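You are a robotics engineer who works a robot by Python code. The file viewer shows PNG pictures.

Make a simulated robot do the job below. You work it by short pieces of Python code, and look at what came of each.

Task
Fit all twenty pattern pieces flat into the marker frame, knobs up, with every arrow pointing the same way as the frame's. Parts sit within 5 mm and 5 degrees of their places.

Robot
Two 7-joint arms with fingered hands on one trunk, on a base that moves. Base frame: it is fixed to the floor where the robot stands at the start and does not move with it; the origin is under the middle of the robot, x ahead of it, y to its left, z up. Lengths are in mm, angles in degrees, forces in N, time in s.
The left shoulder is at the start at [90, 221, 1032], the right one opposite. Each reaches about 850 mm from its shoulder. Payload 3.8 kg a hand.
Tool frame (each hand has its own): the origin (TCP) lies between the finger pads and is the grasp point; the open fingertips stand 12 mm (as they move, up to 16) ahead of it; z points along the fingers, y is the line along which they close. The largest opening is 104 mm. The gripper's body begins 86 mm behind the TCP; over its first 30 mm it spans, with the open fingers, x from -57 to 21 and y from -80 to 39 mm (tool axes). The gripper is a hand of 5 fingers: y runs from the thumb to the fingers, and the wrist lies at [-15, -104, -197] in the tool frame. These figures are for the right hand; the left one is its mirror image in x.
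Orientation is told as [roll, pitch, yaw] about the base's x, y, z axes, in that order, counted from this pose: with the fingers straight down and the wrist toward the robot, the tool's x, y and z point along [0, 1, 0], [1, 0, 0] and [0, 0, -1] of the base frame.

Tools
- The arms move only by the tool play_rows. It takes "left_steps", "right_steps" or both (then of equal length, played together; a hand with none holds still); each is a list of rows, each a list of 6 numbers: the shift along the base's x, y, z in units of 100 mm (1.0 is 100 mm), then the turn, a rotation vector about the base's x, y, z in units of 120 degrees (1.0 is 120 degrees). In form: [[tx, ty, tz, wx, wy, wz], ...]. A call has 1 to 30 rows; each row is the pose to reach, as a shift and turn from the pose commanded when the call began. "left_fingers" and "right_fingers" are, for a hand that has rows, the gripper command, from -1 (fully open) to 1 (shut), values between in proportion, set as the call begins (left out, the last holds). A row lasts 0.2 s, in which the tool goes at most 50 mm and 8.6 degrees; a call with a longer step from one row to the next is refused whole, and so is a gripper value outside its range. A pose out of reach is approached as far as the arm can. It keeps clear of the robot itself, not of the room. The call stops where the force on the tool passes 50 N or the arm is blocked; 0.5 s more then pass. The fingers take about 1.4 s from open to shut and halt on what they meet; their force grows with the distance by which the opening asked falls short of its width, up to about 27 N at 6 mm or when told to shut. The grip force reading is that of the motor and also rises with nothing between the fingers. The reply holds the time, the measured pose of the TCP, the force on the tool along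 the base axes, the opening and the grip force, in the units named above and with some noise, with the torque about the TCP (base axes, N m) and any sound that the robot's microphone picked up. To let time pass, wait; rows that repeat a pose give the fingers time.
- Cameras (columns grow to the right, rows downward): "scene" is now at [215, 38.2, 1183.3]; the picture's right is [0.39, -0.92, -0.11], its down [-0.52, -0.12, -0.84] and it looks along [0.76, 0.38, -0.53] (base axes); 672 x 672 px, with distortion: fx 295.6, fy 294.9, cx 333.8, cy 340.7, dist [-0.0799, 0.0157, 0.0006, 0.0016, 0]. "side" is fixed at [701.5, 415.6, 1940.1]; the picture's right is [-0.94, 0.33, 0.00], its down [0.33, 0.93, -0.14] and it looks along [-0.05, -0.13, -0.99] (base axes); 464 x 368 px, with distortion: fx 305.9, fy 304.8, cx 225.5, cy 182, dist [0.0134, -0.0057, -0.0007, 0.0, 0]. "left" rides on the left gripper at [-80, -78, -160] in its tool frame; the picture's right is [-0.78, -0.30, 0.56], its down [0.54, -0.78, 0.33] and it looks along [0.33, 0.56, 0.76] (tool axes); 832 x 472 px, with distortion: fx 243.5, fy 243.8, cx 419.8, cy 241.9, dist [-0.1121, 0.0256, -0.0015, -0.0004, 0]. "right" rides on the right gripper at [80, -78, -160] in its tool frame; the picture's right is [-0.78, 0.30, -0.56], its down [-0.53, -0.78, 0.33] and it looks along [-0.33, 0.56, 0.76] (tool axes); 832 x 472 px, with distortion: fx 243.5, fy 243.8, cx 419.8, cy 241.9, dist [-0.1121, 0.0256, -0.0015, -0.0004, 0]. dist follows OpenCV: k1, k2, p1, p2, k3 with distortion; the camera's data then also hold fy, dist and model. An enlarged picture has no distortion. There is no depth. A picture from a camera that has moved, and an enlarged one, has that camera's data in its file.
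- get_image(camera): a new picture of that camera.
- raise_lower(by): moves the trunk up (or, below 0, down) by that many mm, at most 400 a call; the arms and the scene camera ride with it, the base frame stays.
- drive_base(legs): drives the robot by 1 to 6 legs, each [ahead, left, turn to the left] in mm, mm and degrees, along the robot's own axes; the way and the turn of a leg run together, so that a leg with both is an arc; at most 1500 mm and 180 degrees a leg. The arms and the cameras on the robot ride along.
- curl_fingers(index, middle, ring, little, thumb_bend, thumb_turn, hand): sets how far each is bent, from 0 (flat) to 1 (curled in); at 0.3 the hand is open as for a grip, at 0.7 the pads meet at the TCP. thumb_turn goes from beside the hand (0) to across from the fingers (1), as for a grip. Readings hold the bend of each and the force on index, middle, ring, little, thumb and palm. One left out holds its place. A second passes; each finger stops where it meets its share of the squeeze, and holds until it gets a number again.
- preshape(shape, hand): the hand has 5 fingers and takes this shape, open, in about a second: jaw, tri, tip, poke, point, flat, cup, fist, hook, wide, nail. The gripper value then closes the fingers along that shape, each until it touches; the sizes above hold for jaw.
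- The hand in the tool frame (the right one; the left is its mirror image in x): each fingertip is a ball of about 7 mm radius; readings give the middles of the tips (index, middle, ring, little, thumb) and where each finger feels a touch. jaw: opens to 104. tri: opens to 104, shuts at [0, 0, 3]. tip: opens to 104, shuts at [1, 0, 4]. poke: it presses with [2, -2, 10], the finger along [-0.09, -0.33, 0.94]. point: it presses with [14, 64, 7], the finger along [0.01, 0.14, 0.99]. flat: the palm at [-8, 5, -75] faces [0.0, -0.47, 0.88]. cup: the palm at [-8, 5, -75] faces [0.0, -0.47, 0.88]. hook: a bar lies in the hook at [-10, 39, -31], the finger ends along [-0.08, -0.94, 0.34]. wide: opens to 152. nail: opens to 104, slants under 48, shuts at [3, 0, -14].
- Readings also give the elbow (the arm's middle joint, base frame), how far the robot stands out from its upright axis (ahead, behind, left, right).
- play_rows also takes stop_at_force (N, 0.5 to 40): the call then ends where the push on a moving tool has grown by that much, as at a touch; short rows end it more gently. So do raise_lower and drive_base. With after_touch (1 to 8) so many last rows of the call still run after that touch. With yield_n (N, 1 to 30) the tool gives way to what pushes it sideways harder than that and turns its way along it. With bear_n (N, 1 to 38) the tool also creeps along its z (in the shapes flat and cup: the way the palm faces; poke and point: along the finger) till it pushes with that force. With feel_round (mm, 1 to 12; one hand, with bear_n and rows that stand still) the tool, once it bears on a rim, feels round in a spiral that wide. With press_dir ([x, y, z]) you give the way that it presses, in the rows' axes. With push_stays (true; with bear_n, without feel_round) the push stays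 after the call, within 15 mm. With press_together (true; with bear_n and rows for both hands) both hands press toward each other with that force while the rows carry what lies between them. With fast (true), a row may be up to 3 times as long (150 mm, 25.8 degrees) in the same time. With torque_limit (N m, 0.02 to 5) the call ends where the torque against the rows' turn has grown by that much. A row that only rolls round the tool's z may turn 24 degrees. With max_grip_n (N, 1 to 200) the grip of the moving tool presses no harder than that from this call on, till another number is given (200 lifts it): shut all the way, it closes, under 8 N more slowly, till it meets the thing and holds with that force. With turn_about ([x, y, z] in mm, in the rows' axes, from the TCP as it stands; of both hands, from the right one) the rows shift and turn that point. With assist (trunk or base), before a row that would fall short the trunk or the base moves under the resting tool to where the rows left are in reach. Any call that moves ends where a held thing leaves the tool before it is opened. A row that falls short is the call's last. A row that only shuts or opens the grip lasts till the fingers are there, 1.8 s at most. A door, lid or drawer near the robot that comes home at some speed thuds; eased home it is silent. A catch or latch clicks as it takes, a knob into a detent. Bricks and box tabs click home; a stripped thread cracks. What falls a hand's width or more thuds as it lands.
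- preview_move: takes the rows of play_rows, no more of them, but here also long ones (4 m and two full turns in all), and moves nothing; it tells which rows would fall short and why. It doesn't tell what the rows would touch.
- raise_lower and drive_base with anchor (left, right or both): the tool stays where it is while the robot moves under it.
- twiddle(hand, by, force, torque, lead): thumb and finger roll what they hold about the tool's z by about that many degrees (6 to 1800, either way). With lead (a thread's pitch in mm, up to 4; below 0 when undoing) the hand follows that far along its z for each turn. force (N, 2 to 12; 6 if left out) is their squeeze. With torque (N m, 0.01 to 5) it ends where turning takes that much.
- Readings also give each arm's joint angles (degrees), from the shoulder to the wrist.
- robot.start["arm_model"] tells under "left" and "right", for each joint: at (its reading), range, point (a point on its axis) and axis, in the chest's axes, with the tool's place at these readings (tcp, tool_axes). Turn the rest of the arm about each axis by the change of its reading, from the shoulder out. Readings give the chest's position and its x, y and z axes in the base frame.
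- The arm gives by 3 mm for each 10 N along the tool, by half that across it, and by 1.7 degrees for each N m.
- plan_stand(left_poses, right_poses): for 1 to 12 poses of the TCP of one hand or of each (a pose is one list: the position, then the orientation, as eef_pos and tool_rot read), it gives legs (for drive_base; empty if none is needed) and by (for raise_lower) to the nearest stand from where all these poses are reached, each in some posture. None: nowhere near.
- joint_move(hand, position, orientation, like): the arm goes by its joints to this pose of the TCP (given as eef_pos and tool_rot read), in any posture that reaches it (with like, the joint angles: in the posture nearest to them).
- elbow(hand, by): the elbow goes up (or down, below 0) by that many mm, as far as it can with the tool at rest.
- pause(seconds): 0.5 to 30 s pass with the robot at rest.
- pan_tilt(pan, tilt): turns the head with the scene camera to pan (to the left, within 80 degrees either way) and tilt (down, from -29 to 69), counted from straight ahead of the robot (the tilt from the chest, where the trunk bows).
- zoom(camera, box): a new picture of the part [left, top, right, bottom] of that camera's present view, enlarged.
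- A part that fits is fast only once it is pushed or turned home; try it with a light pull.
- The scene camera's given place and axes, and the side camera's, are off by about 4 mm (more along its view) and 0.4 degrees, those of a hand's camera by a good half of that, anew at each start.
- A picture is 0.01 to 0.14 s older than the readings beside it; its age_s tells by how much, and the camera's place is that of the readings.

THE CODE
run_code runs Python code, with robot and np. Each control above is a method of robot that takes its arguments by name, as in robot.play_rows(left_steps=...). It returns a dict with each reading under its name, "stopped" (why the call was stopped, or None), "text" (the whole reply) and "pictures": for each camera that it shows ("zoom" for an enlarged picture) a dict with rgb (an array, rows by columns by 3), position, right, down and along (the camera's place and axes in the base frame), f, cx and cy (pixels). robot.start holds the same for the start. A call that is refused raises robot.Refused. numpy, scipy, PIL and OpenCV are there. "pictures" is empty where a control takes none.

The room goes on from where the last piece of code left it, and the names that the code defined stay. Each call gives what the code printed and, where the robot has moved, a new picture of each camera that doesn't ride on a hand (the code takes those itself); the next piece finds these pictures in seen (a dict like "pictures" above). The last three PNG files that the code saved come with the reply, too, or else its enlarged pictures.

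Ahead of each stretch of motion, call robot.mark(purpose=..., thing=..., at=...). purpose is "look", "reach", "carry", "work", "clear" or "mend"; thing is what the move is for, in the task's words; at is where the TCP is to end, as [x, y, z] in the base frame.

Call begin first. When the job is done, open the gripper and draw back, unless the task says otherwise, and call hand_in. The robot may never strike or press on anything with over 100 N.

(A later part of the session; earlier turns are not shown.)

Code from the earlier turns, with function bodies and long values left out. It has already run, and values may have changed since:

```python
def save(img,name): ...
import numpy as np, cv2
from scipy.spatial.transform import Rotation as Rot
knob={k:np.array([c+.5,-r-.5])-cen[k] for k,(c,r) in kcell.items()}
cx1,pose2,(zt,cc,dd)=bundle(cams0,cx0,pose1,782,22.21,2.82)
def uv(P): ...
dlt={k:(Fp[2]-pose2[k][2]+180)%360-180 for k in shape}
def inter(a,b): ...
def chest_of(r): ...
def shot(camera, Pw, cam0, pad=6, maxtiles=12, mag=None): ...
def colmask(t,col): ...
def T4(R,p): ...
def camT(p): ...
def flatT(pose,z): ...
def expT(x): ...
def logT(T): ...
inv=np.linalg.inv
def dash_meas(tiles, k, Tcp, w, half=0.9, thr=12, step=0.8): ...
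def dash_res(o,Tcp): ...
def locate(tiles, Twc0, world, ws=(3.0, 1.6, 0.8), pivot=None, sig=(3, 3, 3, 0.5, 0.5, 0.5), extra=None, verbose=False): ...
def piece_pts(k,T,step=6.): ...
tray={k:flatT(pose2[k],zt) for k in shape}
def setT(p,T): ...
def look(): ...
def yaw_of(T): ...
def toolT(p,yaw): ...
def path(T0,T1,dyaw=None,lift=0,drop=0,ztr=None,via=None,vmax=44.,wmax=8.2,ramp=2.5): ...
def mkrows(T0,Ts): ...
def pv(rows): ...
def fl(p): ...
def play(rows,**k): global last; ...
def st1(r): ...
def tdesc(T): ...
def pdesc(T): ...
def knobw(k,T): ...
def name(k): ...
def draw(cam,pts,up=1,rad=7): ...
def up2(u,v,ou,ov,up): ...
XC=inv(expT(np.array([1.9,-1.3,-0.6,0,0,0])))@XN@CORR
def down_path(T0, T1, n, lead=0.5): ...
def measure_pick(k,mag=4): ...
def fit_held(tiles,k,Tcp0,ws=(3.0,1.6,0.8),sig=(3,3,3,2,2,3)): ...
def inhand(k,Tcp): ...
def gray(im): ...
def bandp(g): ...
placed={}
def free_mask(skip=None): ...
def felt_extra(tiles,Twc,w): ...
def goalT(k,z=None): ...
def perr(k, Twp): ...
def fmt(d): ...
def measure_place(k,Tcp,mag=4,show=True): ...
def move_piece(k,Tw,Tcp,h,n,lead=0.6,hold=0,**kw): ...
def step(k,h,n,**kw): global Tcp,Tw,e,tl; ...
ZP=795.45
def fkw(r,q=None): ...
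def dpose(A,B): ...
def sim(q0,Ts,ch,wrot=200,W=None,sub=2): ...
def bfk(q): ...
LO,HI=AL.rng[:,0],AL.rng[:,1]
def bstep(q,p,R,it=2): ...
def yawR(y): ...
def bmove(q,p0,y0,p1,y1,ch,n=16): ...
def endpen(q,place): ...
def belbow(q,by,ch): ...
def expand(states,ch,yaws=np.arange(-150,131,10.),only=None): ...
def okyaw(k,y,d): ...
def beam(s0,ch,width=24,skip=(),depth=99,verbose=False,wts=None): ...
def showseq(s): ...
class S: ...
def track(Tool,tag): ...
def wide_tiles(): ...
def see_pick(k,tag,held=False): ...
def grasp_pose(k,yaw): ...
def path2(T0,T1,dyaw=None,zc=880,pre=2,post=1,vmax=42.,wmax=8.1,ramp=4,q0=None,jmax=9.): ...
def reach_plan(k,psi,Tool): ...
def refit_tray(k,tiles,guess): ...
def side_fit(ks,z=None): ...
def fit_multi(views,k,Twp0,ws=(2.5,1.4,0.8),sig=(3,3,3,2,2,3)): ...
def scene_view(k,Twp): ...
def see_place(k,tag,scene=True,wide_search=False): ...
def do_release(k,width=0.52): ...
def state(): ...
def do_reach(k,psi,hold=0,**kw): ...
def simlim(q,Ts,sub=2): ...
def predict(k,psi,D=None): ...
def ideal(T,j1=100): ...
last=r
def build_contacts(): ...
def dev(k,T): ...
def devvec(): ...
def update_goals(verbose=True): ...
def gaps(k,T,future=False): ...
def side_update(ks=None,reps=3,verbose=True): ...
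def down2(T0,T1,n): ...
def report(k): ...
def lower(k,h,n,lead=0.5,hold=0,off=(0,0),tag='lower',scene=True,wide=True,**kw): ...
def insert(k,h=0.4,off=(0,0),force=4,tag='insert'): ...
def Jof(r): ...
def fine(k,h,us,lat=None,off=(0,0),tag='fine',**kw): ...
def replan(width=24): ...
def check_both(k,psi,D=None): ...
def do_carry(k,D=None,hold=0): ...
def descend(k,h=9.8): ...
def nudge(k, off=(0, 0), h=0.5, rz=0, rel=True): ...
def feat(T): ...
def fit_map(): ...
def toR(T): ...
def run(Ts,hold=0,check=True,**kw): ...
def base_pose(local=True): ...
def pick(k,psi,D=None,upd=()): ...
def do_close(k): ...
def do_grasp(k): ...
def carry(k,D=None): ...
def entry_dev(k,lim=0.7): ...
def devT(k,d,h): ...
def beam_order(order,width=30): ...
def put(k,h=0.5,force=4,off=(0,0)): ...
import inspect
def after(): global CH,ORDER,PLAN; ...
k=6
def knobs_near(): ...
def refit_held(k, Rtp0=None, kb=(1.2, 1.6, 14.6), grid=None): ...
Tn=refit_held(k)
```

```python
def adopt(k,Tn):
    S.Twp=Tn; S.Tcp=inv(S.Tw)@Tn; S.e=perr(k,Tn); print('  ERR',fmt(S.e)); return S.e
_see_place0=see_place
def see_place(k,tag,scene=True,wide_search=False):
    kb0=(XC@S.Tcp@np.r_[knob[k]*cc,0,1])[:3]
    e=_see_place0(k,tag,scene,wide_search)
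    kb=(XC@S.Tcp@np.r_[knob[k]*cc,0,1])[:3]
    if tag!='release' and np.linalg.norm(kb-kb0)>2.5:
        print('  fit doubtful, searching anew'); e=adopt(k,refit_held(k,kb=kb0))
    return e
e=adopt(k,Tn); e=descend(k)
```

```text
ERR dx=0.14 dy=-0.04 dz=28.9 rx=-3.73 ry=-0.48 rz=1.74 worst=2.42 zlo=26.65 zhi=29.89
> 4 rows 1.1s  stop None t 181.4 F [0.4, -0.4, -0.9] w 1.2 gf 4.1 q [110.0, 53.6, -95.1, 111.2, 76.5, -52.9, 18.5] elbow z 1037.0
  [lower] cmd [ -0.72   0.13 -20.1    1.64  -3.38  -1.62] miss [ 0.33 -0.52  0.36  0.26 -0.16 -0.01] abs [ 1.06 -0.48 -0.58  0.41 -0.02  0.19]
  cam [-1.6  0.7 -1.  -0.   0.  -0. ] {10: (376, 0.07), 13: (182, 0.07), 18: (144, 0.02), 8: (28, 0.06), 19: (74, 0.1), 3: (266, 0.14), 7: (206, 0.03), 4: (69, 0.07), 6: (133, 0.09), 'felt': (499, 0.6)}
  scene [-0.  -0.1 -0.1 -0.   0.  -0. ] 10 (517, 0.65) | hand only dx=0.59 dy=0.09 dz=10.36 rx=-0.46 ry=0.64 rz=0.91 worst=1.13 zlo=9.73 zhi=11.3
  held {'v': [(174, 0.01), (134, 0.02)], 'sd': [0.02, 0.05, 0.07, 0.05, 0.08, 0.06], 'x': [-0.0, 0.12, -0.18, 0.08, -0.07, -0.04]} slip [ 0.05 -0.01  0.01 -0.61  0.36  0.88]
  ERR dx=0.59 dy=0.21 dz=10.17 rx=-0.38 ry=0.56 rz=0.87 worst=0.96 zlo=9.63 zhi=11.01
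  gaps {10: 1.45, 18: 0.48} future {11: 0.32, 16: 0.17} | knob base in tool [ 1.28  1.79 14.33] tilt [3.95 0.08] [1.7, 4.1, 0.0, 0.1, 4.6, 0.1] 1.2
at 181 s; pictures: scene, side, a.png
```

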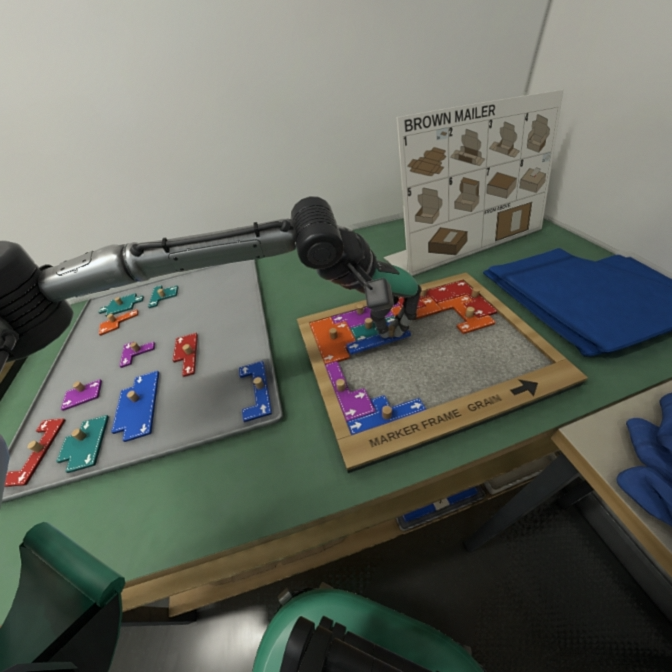

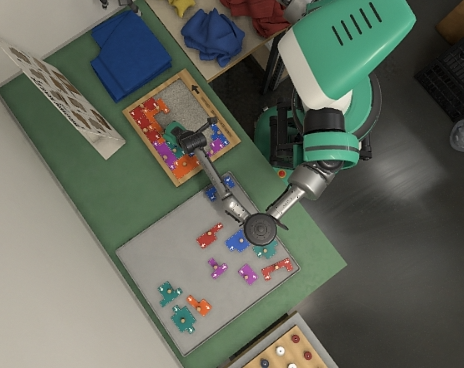

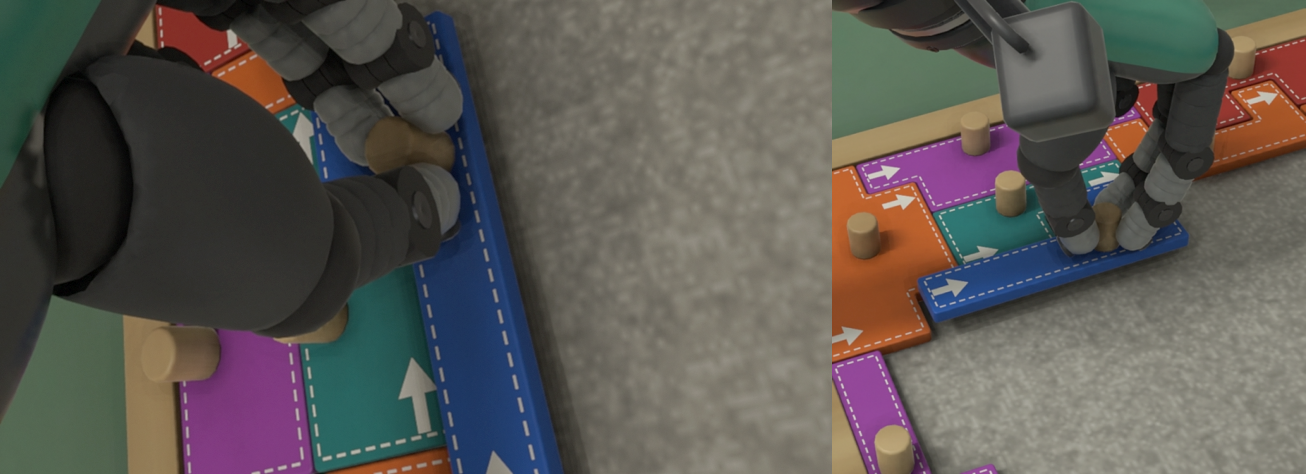

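```python
e=put(k); knobs_near()
```

```text
entry [ 0.41 -0.68  0.01] min gap 1.45 goal [-0.06 -0.07  0.  ]
> 6 rows 1.5s  stop None t 182.9 F [0.6, 0.1, -0.7] w 1.2 gf 4.7 q [108.8, 54.2, -95.4, 111.6, 75.5, -51.2, 17.5] elbow z 1033.6
  [insert] cmd [-0.3   0.36 -9.51 -0.28 -0.62 -0.87] miss [-0.05  0.52  1.07 -0.1   0.03 -0.13] abs [0.83 0.34 0.3  0.16 0.1  0.07]
  cam [-1.3 -0.5  0.  -0.1 -0.   0. ] {10: (391, 0.08), 13: (174, 0.08), 18: (246, 0.02), 8: (17, 0.05), 19: (70, 0.11), 3: (259, 0.14), 7: (181, 0.03), 4: (51, 0.04), 6: (123, 0.1), 'felt': (491, 0.58)}
  scene [-0.   0.1  0.1  0.  -0.  -0. ] 10 (507, 0.66) | hand only dx=-0.49 dy=-0.14 dz=1.93 rx=-0.21 ry=-0.05 rz=-0.12 worst=0.51 zlo=1.8 zhi=2.0
  held {'v': [(180, 0.01), (134, 0.02)], 'sd': [0.02, 0.06, 0.08, 0.05, 0.09, 0.07], 'x': [-0.01, 0.33, -0.53, 0.24, -0.09, -0.07]} slip [-0.01  0.1  -0.17  0.09 -0.06 -0.06]
  ERR dx=-0.5 dy=0.19 dz=1.4 rx=0.03 ry=-0.14 rz=-0.19 worst=0.54 zlo=1.2 zhi=1.5
  gaps {10: 0.45, 18: 0.71} future {11: 1.4, 16: 1.28} | knob base in tool [ 1.37  1.8  14.51] tilt [3.87 0.02] [1.9, 4.3, 0.0, 0.0, 4.6, 0.0] 1.2
  knob 18 in tool [ 47.8 -13.4  19. ]
at 183 s; pictures: scene, side, a.png
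```

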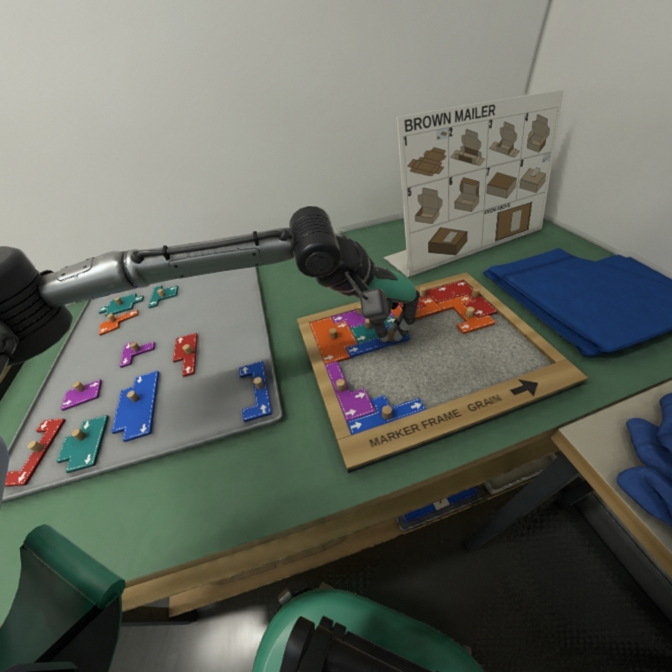

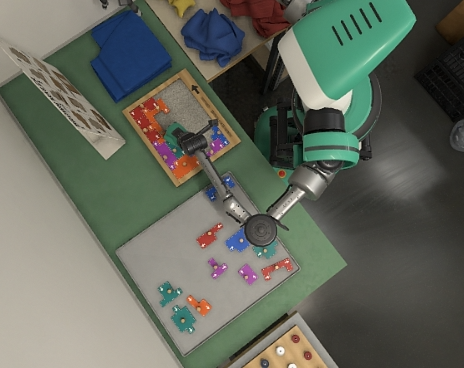

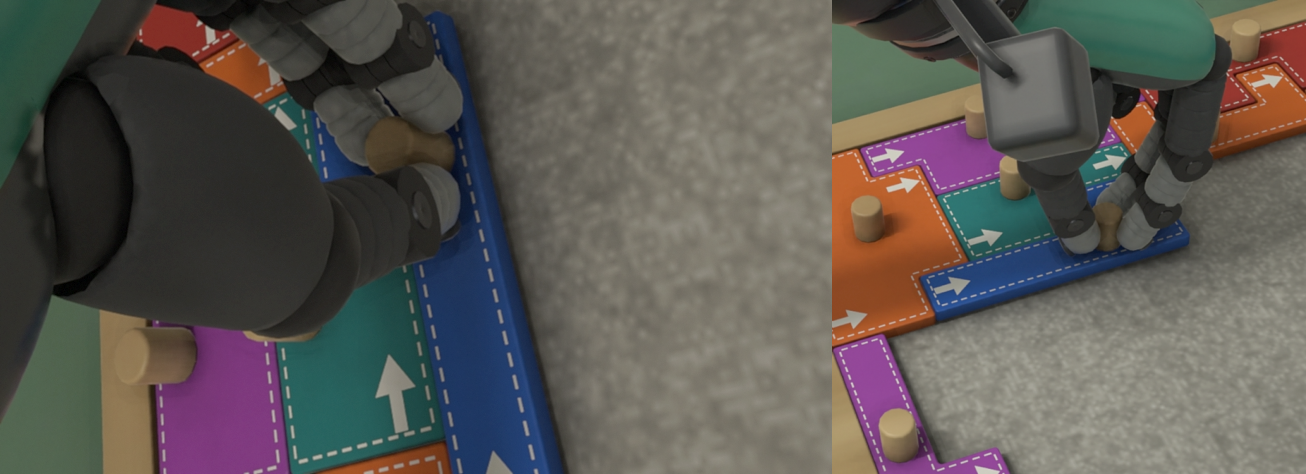

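```python
def do_release(k,width=0.52):
    robot.mark(purpose='clear',thing=name(k),at=fl(S.Tool[:3,3]+[0,0,40]))
    T=S.Tool.copy(); dn=S.e['zlo']-0.3
    if dn>0.5: T[2,3]-=min(dn,1.5)
    run([T],check=False,left_fingers=width); e=see_place(k,'release'); placed[k]=flatT(pdesc(S.Twp)[[0,1,5]],ZP); return e
e=do_release(k,0.52); after()
```

```text
> 1 rows 1.8s  stop None t 184.7 F [-0.4, -0.5, -0.4] w 25.1 gf 0.0 q [108.7, 54.2, -95.4, 111.6, 75.3, -51.1, 17.6] elbow z 1031.2
  [release] cmd [ 0.   0.  -0.9  0.   0.   0. ] miss [-0.   -0.   -0.76  0.02  0.01  0.  ] abs [ 0.83  0.34 -0.46  0.18  0.11  0.07]
  cam [-0.6  1.2 -2.1 -0.1  0.   0. ] {10: (376, 0.11), 13: (175, 0.09), 18: (214, 0.02), 8: (15, 0.05), 19: (67, 0.11), 3: (233, 0.13), 7: (146, 0.03), 4: (63, 0.04), 6: (118, 0.09), 'felt': (480, 0.61)}
  scene [-0.  0. -0. -0.  0. -0.] 10 (502, 0.69) | hand only dx=-0.8 dy=-0.48 dz=0.04 rx=0.01 ry=-0.03 rz=-0.17 worst=0.83 zlo=0.0 zhi=0.06
  held {'v': [(202, 0.01), (160, 0.02)], 'sd': [0.02, 0.04, 0.06, 0.04, 0.06, 0.05], 'x': [0.02, 0.05, -0.08, 0.05, -0.03, -0.01]} slip [-0.27 -0.61  0.22  0.04  0.06 -0.  ]
  ERR dx=-0.78 dy=-0.43 dz=-0.04 rx=0.06 ry=-0.05 rz=-0.19 worst=0.82 zlo=-0.13 zhi=0.02
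  goals: least gap 0.75 at (5, 13, (-1, 0)) {1: [0.1, -0.2, -0.1], 5: [0.5, -0.2, 0.2], 11: [-0.3, -0.3, 0.2], 12: [0.4, 0.0, 0.0], 16: [0.0, -0.2, -0.1], 17: [-0.4, -0.2, 0.0]}
total 44.4
16 psi -160 D  103 c   9.0 pen   4.6 [  93.  118.  -88.   93.  116. -111. -145.] [ 85.  59. -71. 125.  54. -70.  48.] [1056.  974.]
 1 psi   10 D -181 c   4.3 pen   1.6 [ 86.  76. -65.  44.  72. -54.  18.] [ 89.  40. -70.  90. 113. -95. -82.] [1006.  965.]
11 psi -120 D   86 c   3.0 pen   0.0 [  80.   85.  -66.   59.  124.  -99. -108.] [ 89.  36. -74. 106.  43. -86.  70.] [1017.  961.]
17 psi -160 D   91 c   4.7 pen   0.3 [  84.  115.  -80.  102.  123. -104. -135.] [ 92.  35. -76.  96.  61. -64.  30.] [1072.  972.]
15 psi -160 D   89 c   4.0 pen   0.2 [  77.  101.  -70.   96.  124. -103. -125.] [ 90.  38. -75. 110.  57. -68.  39.] [1051.  965.]
 5 psi   30 D -192 c   2.9 pen   0.0 [ 84.  91. -73.  74.  60. -63.  60.] [ 93.  36. -75.  94. 113. -83. -69.] [1028.  974.]
12 psi  -70 D  -89 c   2.1 pen   0.0 [ 87. 107. -79. 108. 117. -50. -41.] [ 92.  28. -75.  88. 110. -81. -64.] [1054.  970.]
20 psi  -80 D  -89 c   4.8 pen   2.3 [ 85. 103. -76. 135.  97. -45. -15.] [ 98.  -3. -75.  43. 110. -92. -86.] [1050.  992.]
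 2 psi   50 D -179 c   6.2 pen   2.1 [ 96.  63. -78.  52.  48. -81.  79.] [ 97.   6. -73.  48. 102. -73. -56.] [1006.  987.]
14 psi -120 D   -6 c   3.2 pen   0.0 [  79.  104.  -77.   69.  134.  -97. -118.] [ 93.  15. -72.  70.  95. -69. -39.] [1054.  968.]
at 185 s; pictures: scene, side, a.png
```

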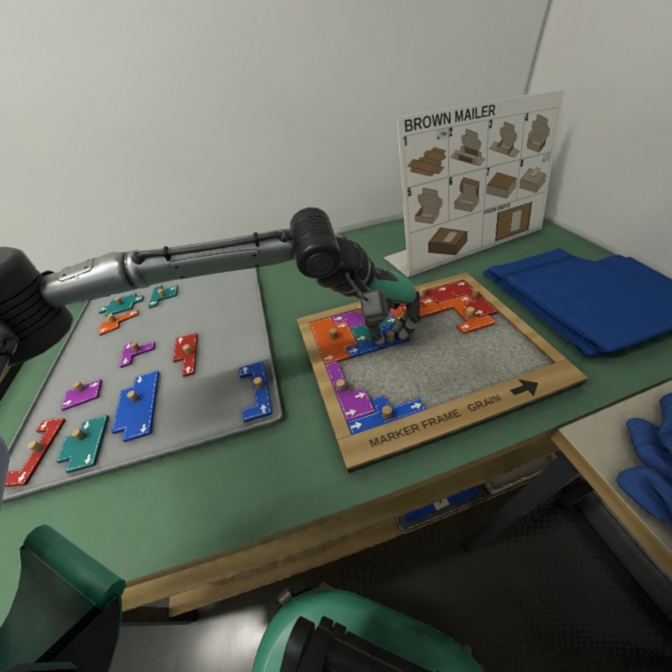

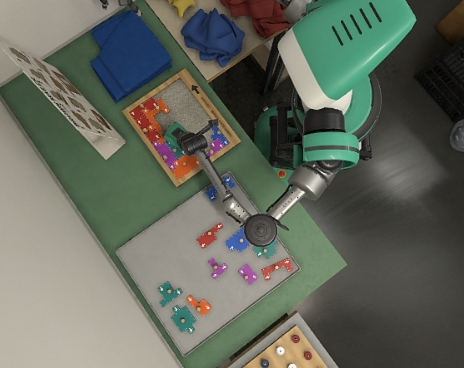

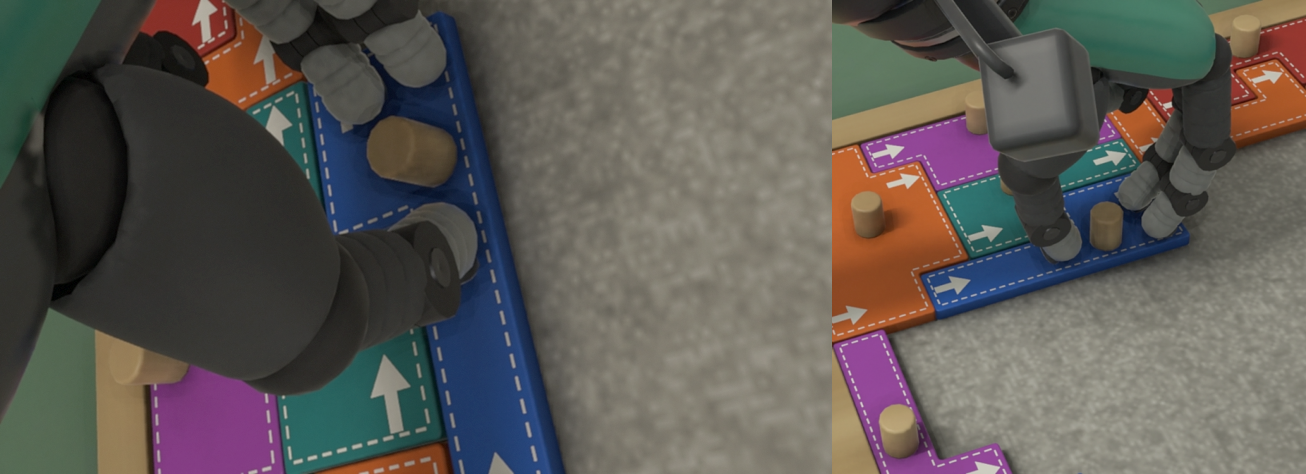

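```python
print(LO,HI,dlt[16], uv(tray[16][:2,3]) if callable(uv) else '')
for psi in (-170,-160,-150,-140,-130): predict(16,psi)
for psi in (20,40,60,80): predict(16,psi,dlt[16]-360)
```

```text
[ -66.  -23. -147.    2. -164. -115. -172.] [170. 147. 147. 144. 164. 115. 172.] 103.29905951433318 [-442.94914106  734.75028463]
16 -170 rows 25 27 pick [  77.  117.  -79.   95.  118. -107. -155.] place [ 71.  57. -55. 124.  58. -71.  31.] minmargin [56. 27. 52. 15. 24.  0. 17.] err 0.0 elbow 1023 938 938
16 -160 rows 24 28 pick [  85.  118.  -84.   93.  119. -108. -147.] place [ 74.  57. -59. 126.  52. -75.  45.] minmargin [56. 27. 52. 12. 26.  0. 25.] err 0.0 elbow 1019 944 944
16 -150 rows 23 28 pick [  95.  119.  -89.   91.  120. -109. -138.] place [ 81.  56. -67. 127.  48. -80.  58.] minmargin [55. 26. 52.  8. 29.  0. 34.] err 0.0 elbow 1016 958 958
16 -140 rows 22 28 pick [ 105.  121.  -94.   91.  119. -110. -129.] place [ 90.  54. -76. 127.  47. -84.  72.] minmargin [54. 23. 52.  5. 33.  0. 43.] err 0.0 elbow 1012 979 979
16 -130 rows 22 29 pick [ 115.  124.  -98.   91.  117. -110. -119.] place [ 99.  51. -86. 126.  48. -88.  85.] minmargin [53. 21. 49.  2. 37.  0. 53.] err 0.0 elbow 1004 1003 1003
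16 20 rows 21 39 pick [125. 147. -79. 138.  75. -80.  52.] place [ 122.   17. -119.   70.  129. -107. -154.] minmargin [16.  0. 18.  0. 21.  4. 18.] err 89.6 elbow 866 839 1090
16 40 rows 22 39 pick [ 90. 147. -91. 139.  53. -67.  84.] place [ 120.   22. -117.   69.  135. -103. -138.] minmargin [20.  0. 22.  0. 20.  8. 34.] err 30.0 elbow 955 885 1082
16 60 rows 24 39 pick [112. 144. -98. 140.  46. -92.  93.] place [  94.   29.  -74.   72.  111. -112. -111.] minmargin [49.  0. 49.  0. 41.  0. 61.] err 31.3 elbow 1005 980 980
16 80 rows 27 39 pick [ 111.  135.  -98.  135.   51. -105.  114.] place [107.  38. -94.  78. 128. -92. -99.] minmargin [49. 11. 49.  0. 33.  2. 58.] err 28.9 elbow 1010 1003 1028
at 185 s; pictures: none, as the robot has not moved
```

```python
k=16; pick(16,-150,upd=[9,10,3,18])
```

```text
> 23 rows 5.1s  stop None t 189.8 F [0.1, 0.9, -0.3] w 25.1 gf 0.0 q [79.3, 120.7, -77.9, 92.1, 126.9, -106.7, -139.9] elbow z 1091.7
  [reach] cmd [-170.46  570.67   21.27    0.84    4.    -68.52] miss [ 1.19  0.25  1.13 -0.16 -0.15  0.21] abs [ 1.96  0.13  0.68  0.01 -0.22  0.36]
  knob in tool [-0.27  2.79 43.13] [ 1.   3.7  0.4 -0.   0.   0.1] (302, 0.01)
  side 9 [-0.77 -0.5  -0.11] change [ 0.04 -0.04  0.08] n 428 mad 0.05
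  side 10 [-0.08  0.23 -0.06] change [-0.13 -0.14 -0.18] n 442 mad 0.06
  side 3 [ 0.08 -0.01  0.07] change [-0.09 -0.08  0.  ] n 397 mad 0.04
  side 18 [-0.34 -0.15  0.07] change [-0.   -0.01  0.  ] n 350 mad 0.04
  goals: least gap 0.74 at (5, 13, (-1, 0)) {1: [0.1, -0.2, -0.0], 5: [0.4, -0.2, 0.2], 11: [-0.3, -0.3, 0.2], 12: [0.4, 0.0, 0.0], 16: [-0.0, -0.3, -0.1], 17: [-0.4, -0.2, 0.0]}
> 3 rows 1.0s  stop None t 190.8 F [0.0, 1.0, -0.3] w 25.1 gf 0.0 q [79.1, 119.5, -82.0, 92.0, 126.2, -102.7, -141.6] elbow z 1085.7
  [down] cmd [ -0.47  -0.11 -28.07   0.09  -0.05  -0.  ] miss [ 0.65  0.14 -0.38 -0.1  -0.06  0.1 ] abs [ 1.89  0.14 -0.37 -0.02 -0.08  0.33]
  knob in tool [ 0.19  2.34 14.02] [ 2.2  4.7 -1.1  0.   0.  -0. ] (207, 0.01)
> 1 rows 1.4s  stop None t 192.2 F [-0.9, 0.2, 0.5] w 5.7 gf 5.0 q [79.1, 119.5, -82.0, 92.0, 126.2, -102.6, -141.6] elbow z 1085.7
   [2.2, 2.3, 0.0, 0.0, 3.9, 0.0]
  held {'n': 213, 'mad': 0.007, 'sd': [0.02, 0.02, 0.03, 0.06, 0.05, 0.03], 'x': [-2.59, -1.08, 0.78, 0.35, 0.01, 0.72]} knob base in tool [ 1.23 -0.24 13.24] tilt [-0.15 -0.2 ]
at 192 s; pictures: scene, side, a.png
```

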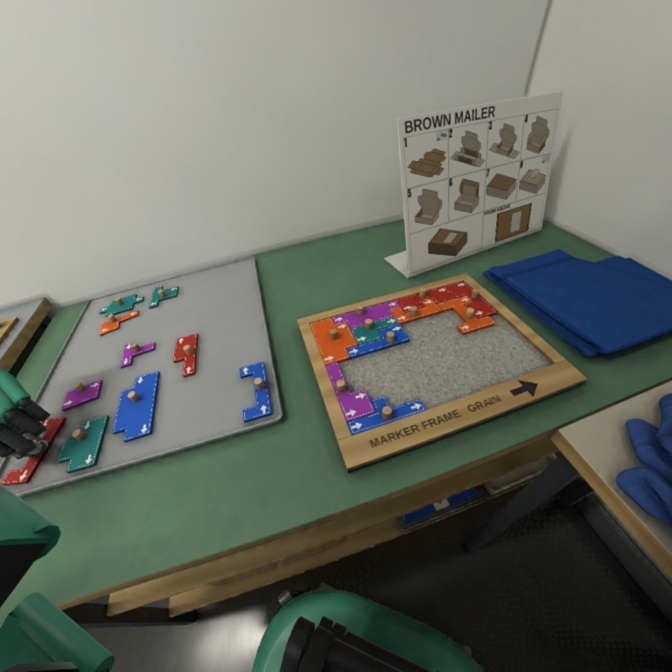

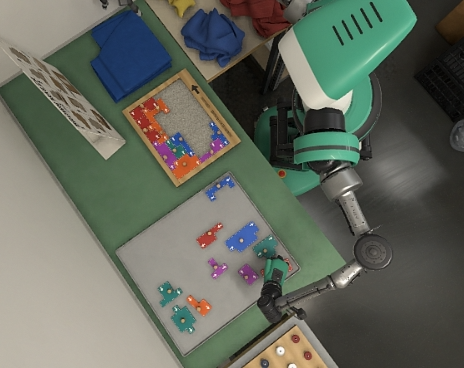

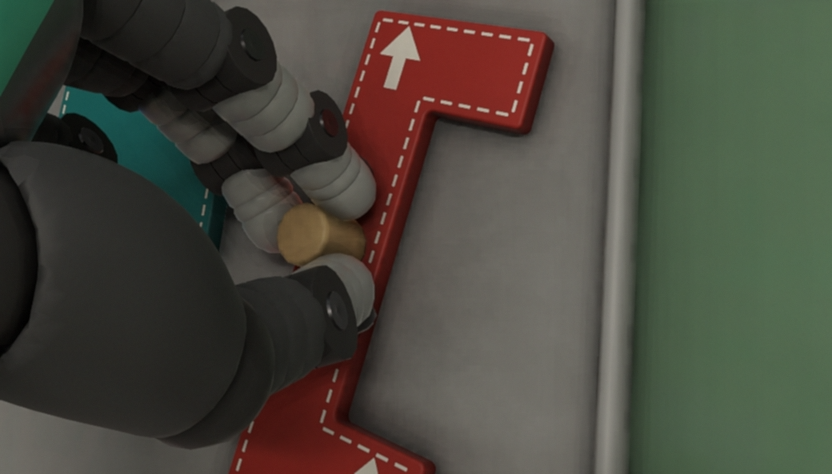

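```python
e=carry(k)
```

```text
> 29 rows 6.2s  stop None t 198.4 F [0.7, 0.0, -0.6] w 4.4 gf 4.9 q [63.8, 45.3, -42.6, 125.9, 44.0, -93.4, 46.4] elbow z 896.0
  [carry] cmd [ 139.37 -536.62   36.86    0.28    0.12  102.67] miss [-1.18  0.74 -1.    0.48  0.23 -0.12] abs [-0.3   0.73 -1.39  0.38  0.3   0.06]
  cam [-1.6  0.3 -0.4  0.   0.1  0. ] {10: (170, 0.03), 13: (247, 0.05), 18: (105, 0.05), 8: (183, 0.09), 19: (192, 0.13), 3: (304, 0.06), 7: (97, 0.06), 4: (145, 0.07), 6: (240, 0.1), 9: (89, 0.06), 'felt': (448, 0.59)}
  scene [-0.3  0.1  3.9 -0.1 -0.2  0. ] 11 (476, 0.6) | hand only dx=-1.18 dy=-0.19 dz=29.5 rx=1.5 ry=2.42 rz=5.08 worst=5.13 zlo=26.3 zhi=32.12
  held {'v': [(217, 0.03), (208, 0.08)], 'sd': [0.01, 0.02, 0.03, 0.05, 0.03, 0.02], 'x': [0.01, 0.01, -0.11, 0.03, -0.09, -0.06]} slip [ 0.    0.76 -0.62  1.47  1.87  5.11]
  ERR dx=-1.17 dy=-0.18 dz=29.38 rx=1.52 ry=2.33 rz=5.02 worst=5.05 zlo=26.26 zhi=31.93
  gaps {3: -0.98, 9: -3.7, 10: 4.71} future {1: -3.85, 11: 1.24, 15: -0.37} | knob base in tool [ 1.79  0.28 13.86] tilt [-2.48  0.28] [2.5, 2.7, 0.0, 0.1, 4.0, 0.0] 4.4
> 4 rows 1.3s  stop None t 199.7 F [0.0, 1.2, 1.2] w 5.2 gf 4.3 q [58.9, 48.3, -40.9, 125.8, 46.0, -84.8, 42.0] elbow z 892.4
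  [lower] cmd [ -0.16   0.12 -20.09  -2.52   0.8   -5.05] miss [ 0.51 -0.44 -0.54 -0.22 -0.    0.19] abs [ 0.94 -0.16 -1.36  0.    0.15  0.3 ]
  cam [-2.   0.5 -0.3  0.1  0.1 -0. ] {10: (143, 0.03), 13: (248, 0.05), 18: (44, 0.06), 8: (160, 0.1), 19: (163, 0.13), 3: (347, 0.05), 7: (35, 0.06), 4: (133, 0.07), 6: (212, 0.1), 9: (73, 0.06), 'felt': (418, 0.58)}
  scene [ 0. -0. -0.  0. -0. -0.] 10 (450, 0.59) | hand only dx=0.29 dy=0.36 dz=9.56 rx=-2.31 ry=-1.99 rz=-2.49 worst=2.82 zlo=7.19 zhi=12.82
  held {'v': [(224, 0.02), (220, 0.05)], 'sd': [0.01, 0.02, 0.02, 0.04, 0.03, 0.02], 'x': [0.01, 0.0, -0.04, 0.05, -0.04, -0.03]} slip [-0.32  0.02  0.26 -2.26 -1.77 -2.75]
  ERR dx=0.29 dy=0.36 dz=9.52 rx=-2.26 ry=-2.03 rz=-2.52 worst=2.85 zlo=7.12 zhi=12.78
  gaps {3: -0.1, 9: -0.77, 10: -1.15} future {1: -0.95, 11: 0.13, 15: 1.49} | knob base in tool [ 1.99  0.04 13.59] tilt [0.38 0.33] [3.1, 3.4, 0.1, 0.1, 4.3, 0.1] 5.2
at 200 s; pictures: scene, side, a.png
```

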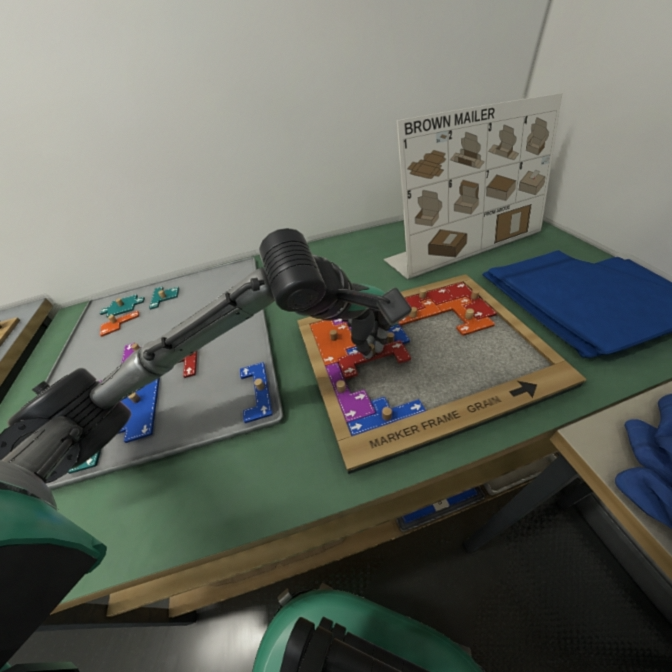

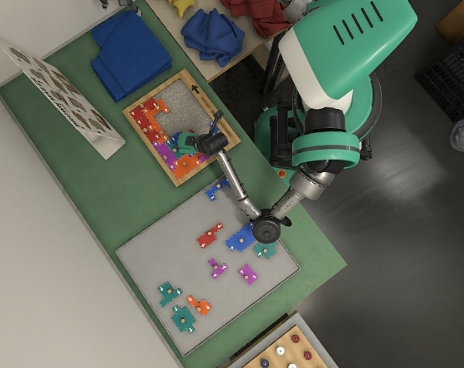

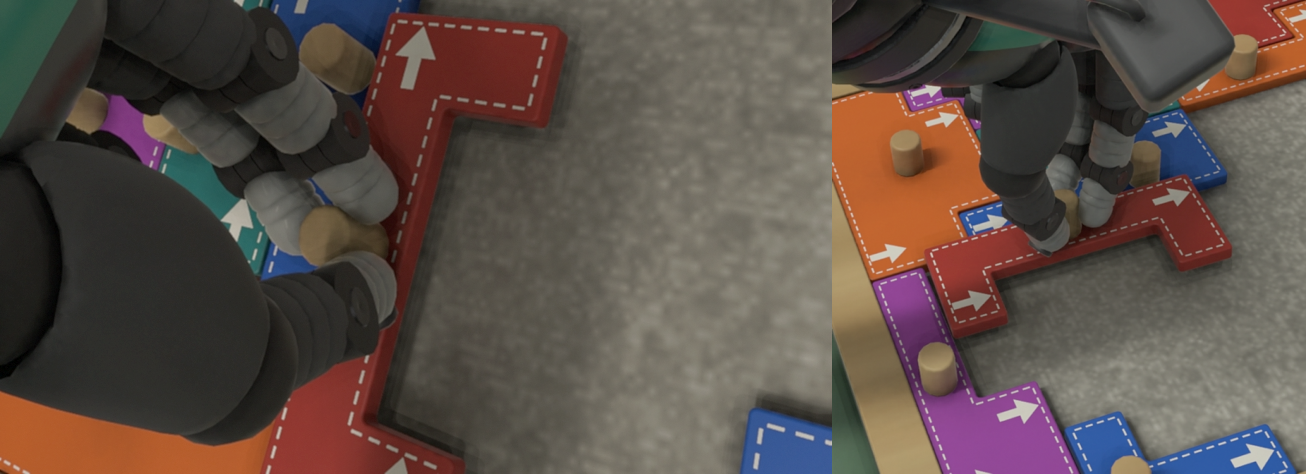

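```python
trk_n=len(S.trk); e=see_place(k,'lower',wide_search=True); S.trk.pop(); report(k); print(last['left_elbow'], last['chest position'])
t=robot.zoom(camera='scene',box=[0,300,250,550])['pictures']['zoom']; save(t['rgb'],'b.png')
t=robot.zoom(camera='side',box=[190,170,340,290])['pictures']['zoom']; save(t['rgb'],'c.png')
```

```text
[lower] cmd [ -0.16   0.12 -20.09  -2.52   0.8   -5.05] miss [ 0.51 -0.44 -0.55 -0.22 -0.    0.19] abs [ 0.94 -0.16 -1.37  0.    0.15  0.3 ]
  cam [-2.   0.5 -0.3  0.1  0.1 -0. ] {10: (141, 0.03), 13: (246, 0.04), 18: (47, 0.06), 8: (154, 0.1), 19: (162, 0.12), 3: (344, 0.05), 7: (35, 0.06), 4: (133, 0.07), 6: (211, 0.1), 9: (76, 0.06), 'felt': (418, 0.61)}
  scene [-0.  0.  0.  0.  0.  0.] 10 (450, 0.6) | hand only dx=0.28 dy=0.38 dz=9.56 rx=-2.29 ry=-2.01 rz=-2.48 worst=2.83 zlo=7.18 zhi=12.82
  held {'v': [(221, 0.02), (220, 0.06)], 'sd': [0.01, 0.02, 0.03, 0.04, 0.03, 0.03], 'x': [0.01, 0.0, -0.05, 0.03, -0.02, -0.02]} slip [-0.01  0.02  0.    0.01  0.    0.01]
  ERR dx=0.29 dy=0.38 dz=9.51 rx=-2.25 ry=-2.03 rz=-2.5 worst=2.85 zlo=7.12 zhi=12.77
  gaps {3: -0.11, 9: -0.78, 10: -1.16} future {1: -0.92, 11: 0.14, 15: 1.49} | knob base in tool [ 2.    0.05 13.59] tilt [0.37 0.32] [3.1, 3.4, 0.1, 0.1, 4.3, 0.1] 5.2
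[572.3, 471.0, 892.4] [236.8, 142.7, 1042.4]
at 200 s; pictures: a.png, b.png, c.png
```

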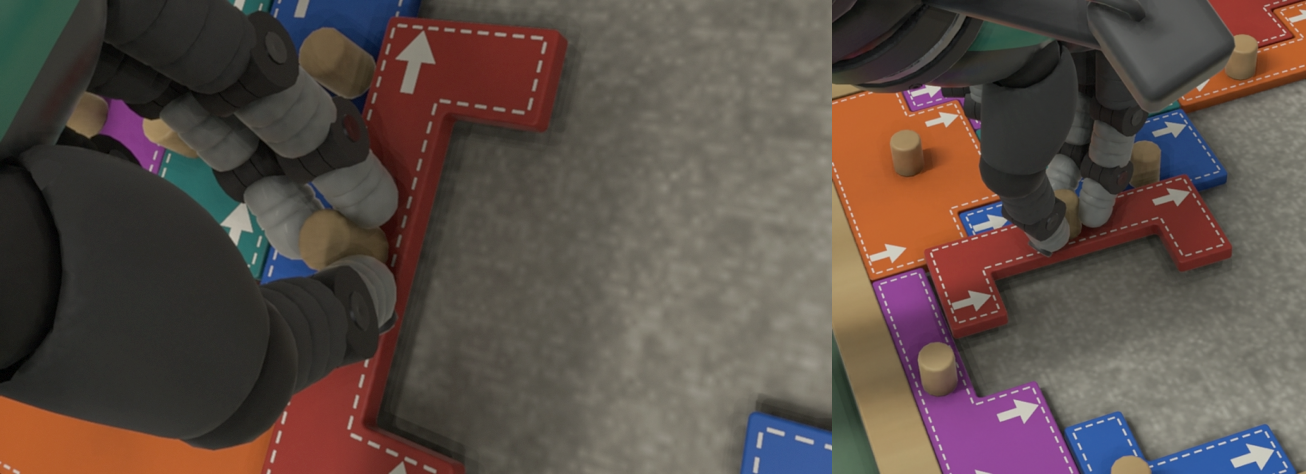

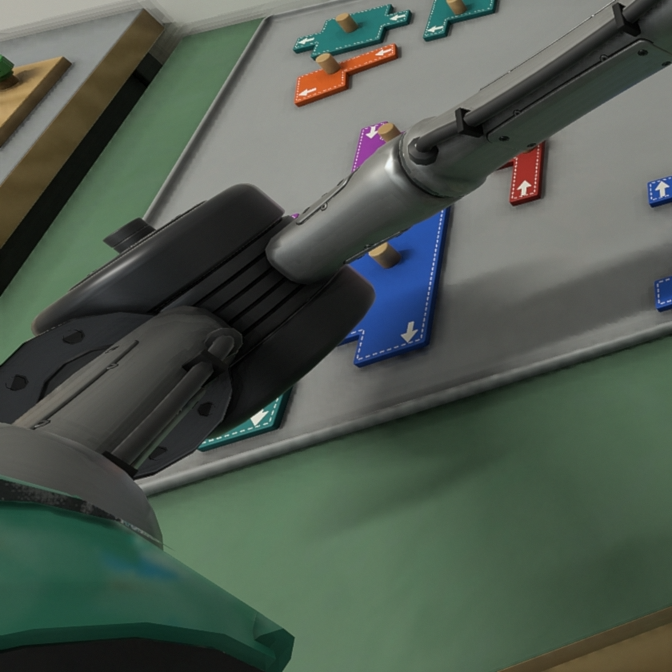

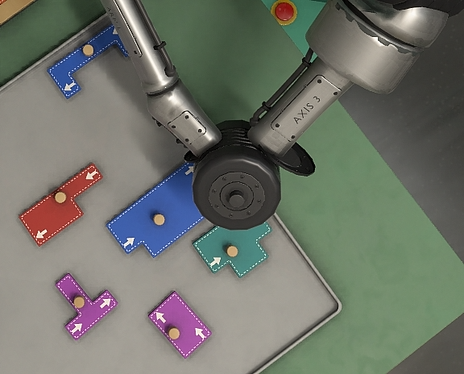

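```python
e=fine(k,9.3,[0.35,0.8,1.0],lat=[0.4,0.85,1],tag='fine')
```

```text
> 3 rows 0.9s  stop None t 200.6 F [0.2, -0.6, -0.2] w 5.1 gf 4.7 q [60.6, 46.6, -43.2, 126.2, 42.2, -88.8, 44.4] elbow z 892.2
  [fine] cmd [-0.53 -0.75 -0.63  2.43 -1.65  2.65] miss [ 0.59  0.01  0.08 -0.24  0.23 -0.18] abs [ 1.29  0.12 -0.96 -0.13  0.39  0.03]
  cam [-1.3  0.6 -1.6 -0.2  0.2  0. ] {10: (168, 0.03), 13: (242, 0.05), 18: (60, 0.04), 8: (189, 0.1), 19: (188, 0.15), 3: (360, 0.05), 7: (66, 0.06), 4: (172, 0.08), 6: (252, 0.1), 9: (78, 0.07), 'felt': (397, 0.58)}
  scene [-0. -0.  0. -0.  0. -0.] 11 (448, 0.57) | hand only dx=0.45 dy=0.37 dz=9.36 rx=-0.79 ry=0.28 rz=-0.57 worst=0.93 zlo=8.93 zhi=10.09
  held {'v': [(219, 0.03), (212, 0.09)], 'sd': [0.01, 0.02, 0.03, 0.05, 0.03, 0.03], 'x': [0.02, -0.04, -0.01, -0.03, -0.02, -0.02]} slip [ 0.27 -0.18 -0.03 -0.54  0.42 -0.41]
  ERR dx=0.47 dy=0.32 dz=9.34 rx=-0.83 ry=0.26 rz=-0.59 worst=0.9 zlo=8.94 zhi=10.07
  gaps {3: 1.19, 9: 0.39, 10: 0.75} future {1: 0.85, 11: 0.32, 15: 0.94} | knob base in tool [ 1.69  0.14 13.62] tilt [0.51 0.99] [2.0, 3.1, 0.0, 0.0, 4.0, 0.0] 5.1
at 201 s; pictures: scene, side, a.png
```

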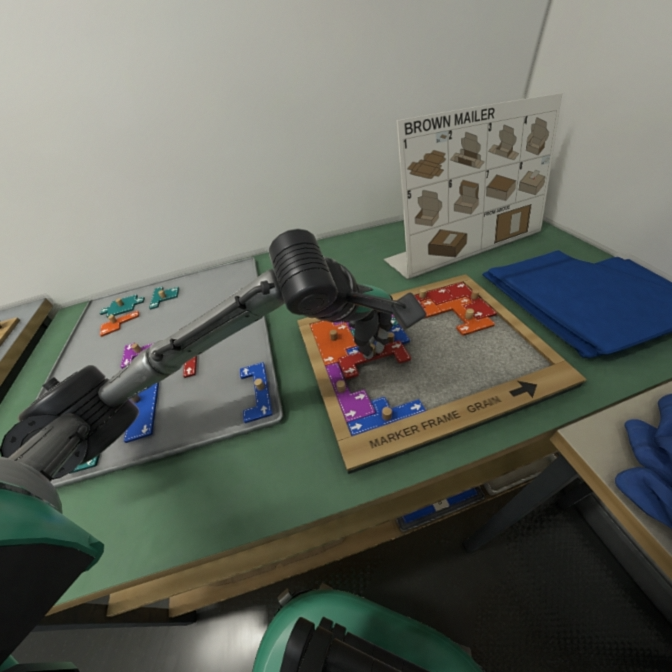

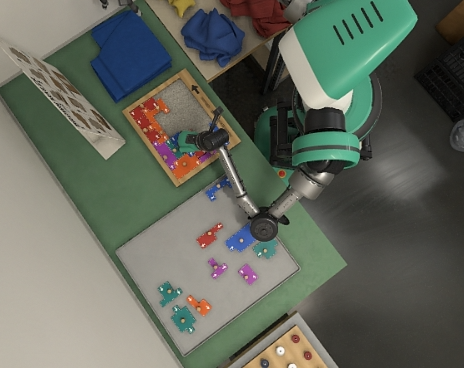

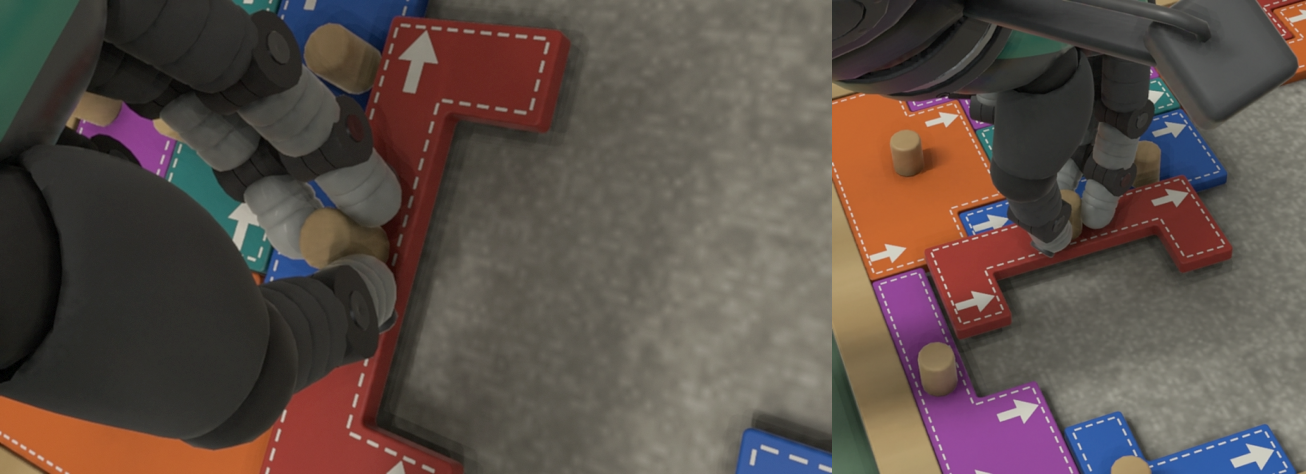

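```python
knobs_near(); e=put(k,h=0.3); knobs_near()
```

```text
knob 18 in tool [38.5 59.  23.3]
  knob 9 in tool [-9.6 46.8 23.2]
  entry [ 0.38 -0.9  -0.07] min gap 1.49 goal [-0.04 -0.27 -0.06]
> 6 rows 1.4s  stop None t 202.0 F [-0.1, -0.1, -0.8] w 5.1 gf 5.1 q [59.6, 46.7, -44.0, 126.4, 40.3, -88.0, 45.1] elbow z 887.4
  [insert] cmd [-0.27  0.34 -9.   -0.18 -0.71  0.48] miss [ 0.22 -0.7   0.71  0.19  0.19 -0.05] abs [ 1.14 -0.58 -0.3   0.23  0.43  0.1 ]
  cam [-1.5  0.1 -2.2  0.   0.1  0. ] {10: (163, 0.03), 13: (233, 0.05), 18: (60, 0.06), 8: (156, 0.11), 19: (143, 0.15), 3: (361, 0.05), 7: (42, 0.06), 4: (154, 0.08), 6: (233, 0.1), 9: (110, 0.05), 'felt': (380, 0.57)}
  scene [ 0.  0. -0. -0.  0. -0.] 11 (426, 0.62) | hand only dx=0.66 dy=-0.0 dz=1.03 rx=-0.16 ry=0.28 rz=-0.04 worst=0.67 zlo=0.72 zhi=1.39
  held {'v': [(218, 0.02), (213, 0.04)], 'sd': [0.01, 0.02, 0.03, 0.04, 0.03, 0.02], 'x': [0.0, -0.02, -0.01, 0.04, -0.04, -0.03]} slip [-0.01 -0.    0.01  0.02 -0.   -0.02]
  ERR dx=0.67 dy=-0.02 dz=1.02 rx=-0.11 ry=0.24 rz=-0.07 worst=0.68 zlo=0.77 zhi=1.32
  gaps {3: 1.7, 9: 1.04, 10: 1.6} future {1: 0.67, 11: 0.22, 15: 0.63} | knob base in tool [ 1.7   0.13 13.61] tilt [0.5  0.98] [1.9, 3.1, 0.0, 0.1, 4.0, 0.0] 5.1
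  knob 18 in tool [38.3 59.4 15.7]
  knob 9 in tool [-9.6 46.8 15.1]
at 202 s; pictures: scene, side, a.png
```

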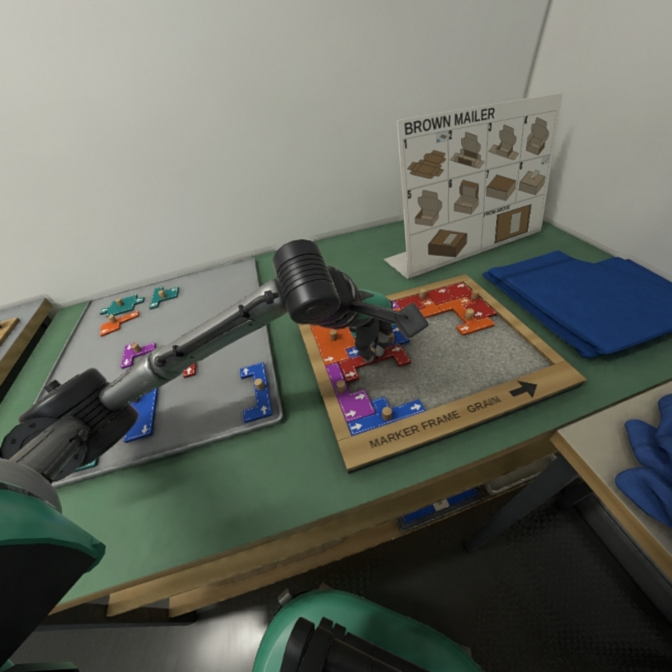

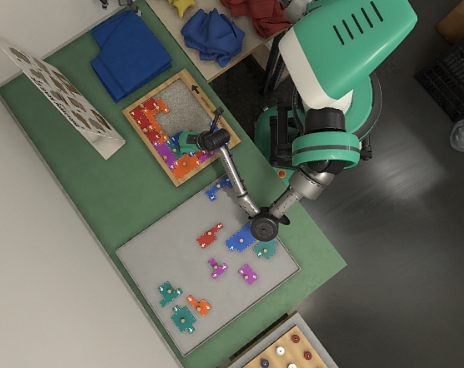

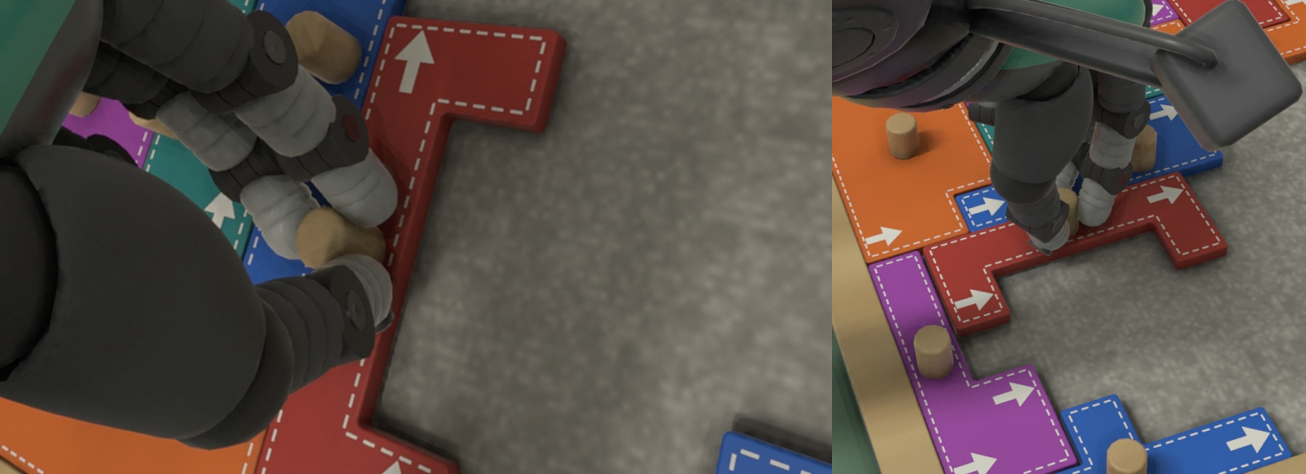

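```python
e=nudge(k,off=(-0.2,0.1),h=0.25)
```

```text
> 3 rows 0.7s  stop None t 202.7 F [1.0, 0.5, -0.6] w 5.2 gf 5.6 q [59.2, 47.1, -44.0, 127.0, 39.7, -87.7, 45.3] elbow z 889.1
  [nudge] cmd [-0.17  0.91 -0.77 -0.2  -0.18  0.07] miss [-0.31  0.34  0.18  0.18 -0.34 -0.06] abs [ 0.83 -0.24 -0.13  0.4   0.09  0.03]
  cam [-1.3  0.3 -0.5 -0.1  0.2  0.1] {10: (162, 0.03), 13: (237, 0.05), 18: (60, 0.06), 8: (133, 0.11), 19: (124, 0.14), 3: (366, 0.05), 7: (45, 0.07), 4: (130, 0.08), 6: (205, 0.1), 9: (120, 0.06), 'felt': (377, 0.57)}
  scene [-0.  0.  0. -0. -0. -0.] 10 (423, 0.59) | hand only dx=-0.54 dy=-0.08 dz=0.51 rx=0.43 ry=0.13 rz=0.46 worst=0.63 zlo=0.14 zhi=0.72
  held {'v': [(221, 0.02), (205, 0.05)], 'sd': [0.01, 0.02, 0.03, 0.05, 0.03, 0.02], 'x': [0.0, -0.03, -0.01, 0.04, -0.05, -0.03]} slip [ 0.09 -0.1   0.06  0.09  0.01  0.5 ]
  ERR dx=-0.54 dy=-0.11 dz=0.5 rx=0.47 ry=0.08 rz=0.43 worst=0.62 zlo=0.16 zhi=0.67
  gaps {3: 0.55, 9: 0.68, 10: 2.01} future {1: 0.62, 11: 1.48, 15: 1.64} | knob base in tool [ 1.57  0.13 13.55] tilt [0.42 0.93] [2.4, 3.4, 0.0, 0.1, 4.4, 0.1] 5.2
at 203 s; pictures: scene, side, a.png
```

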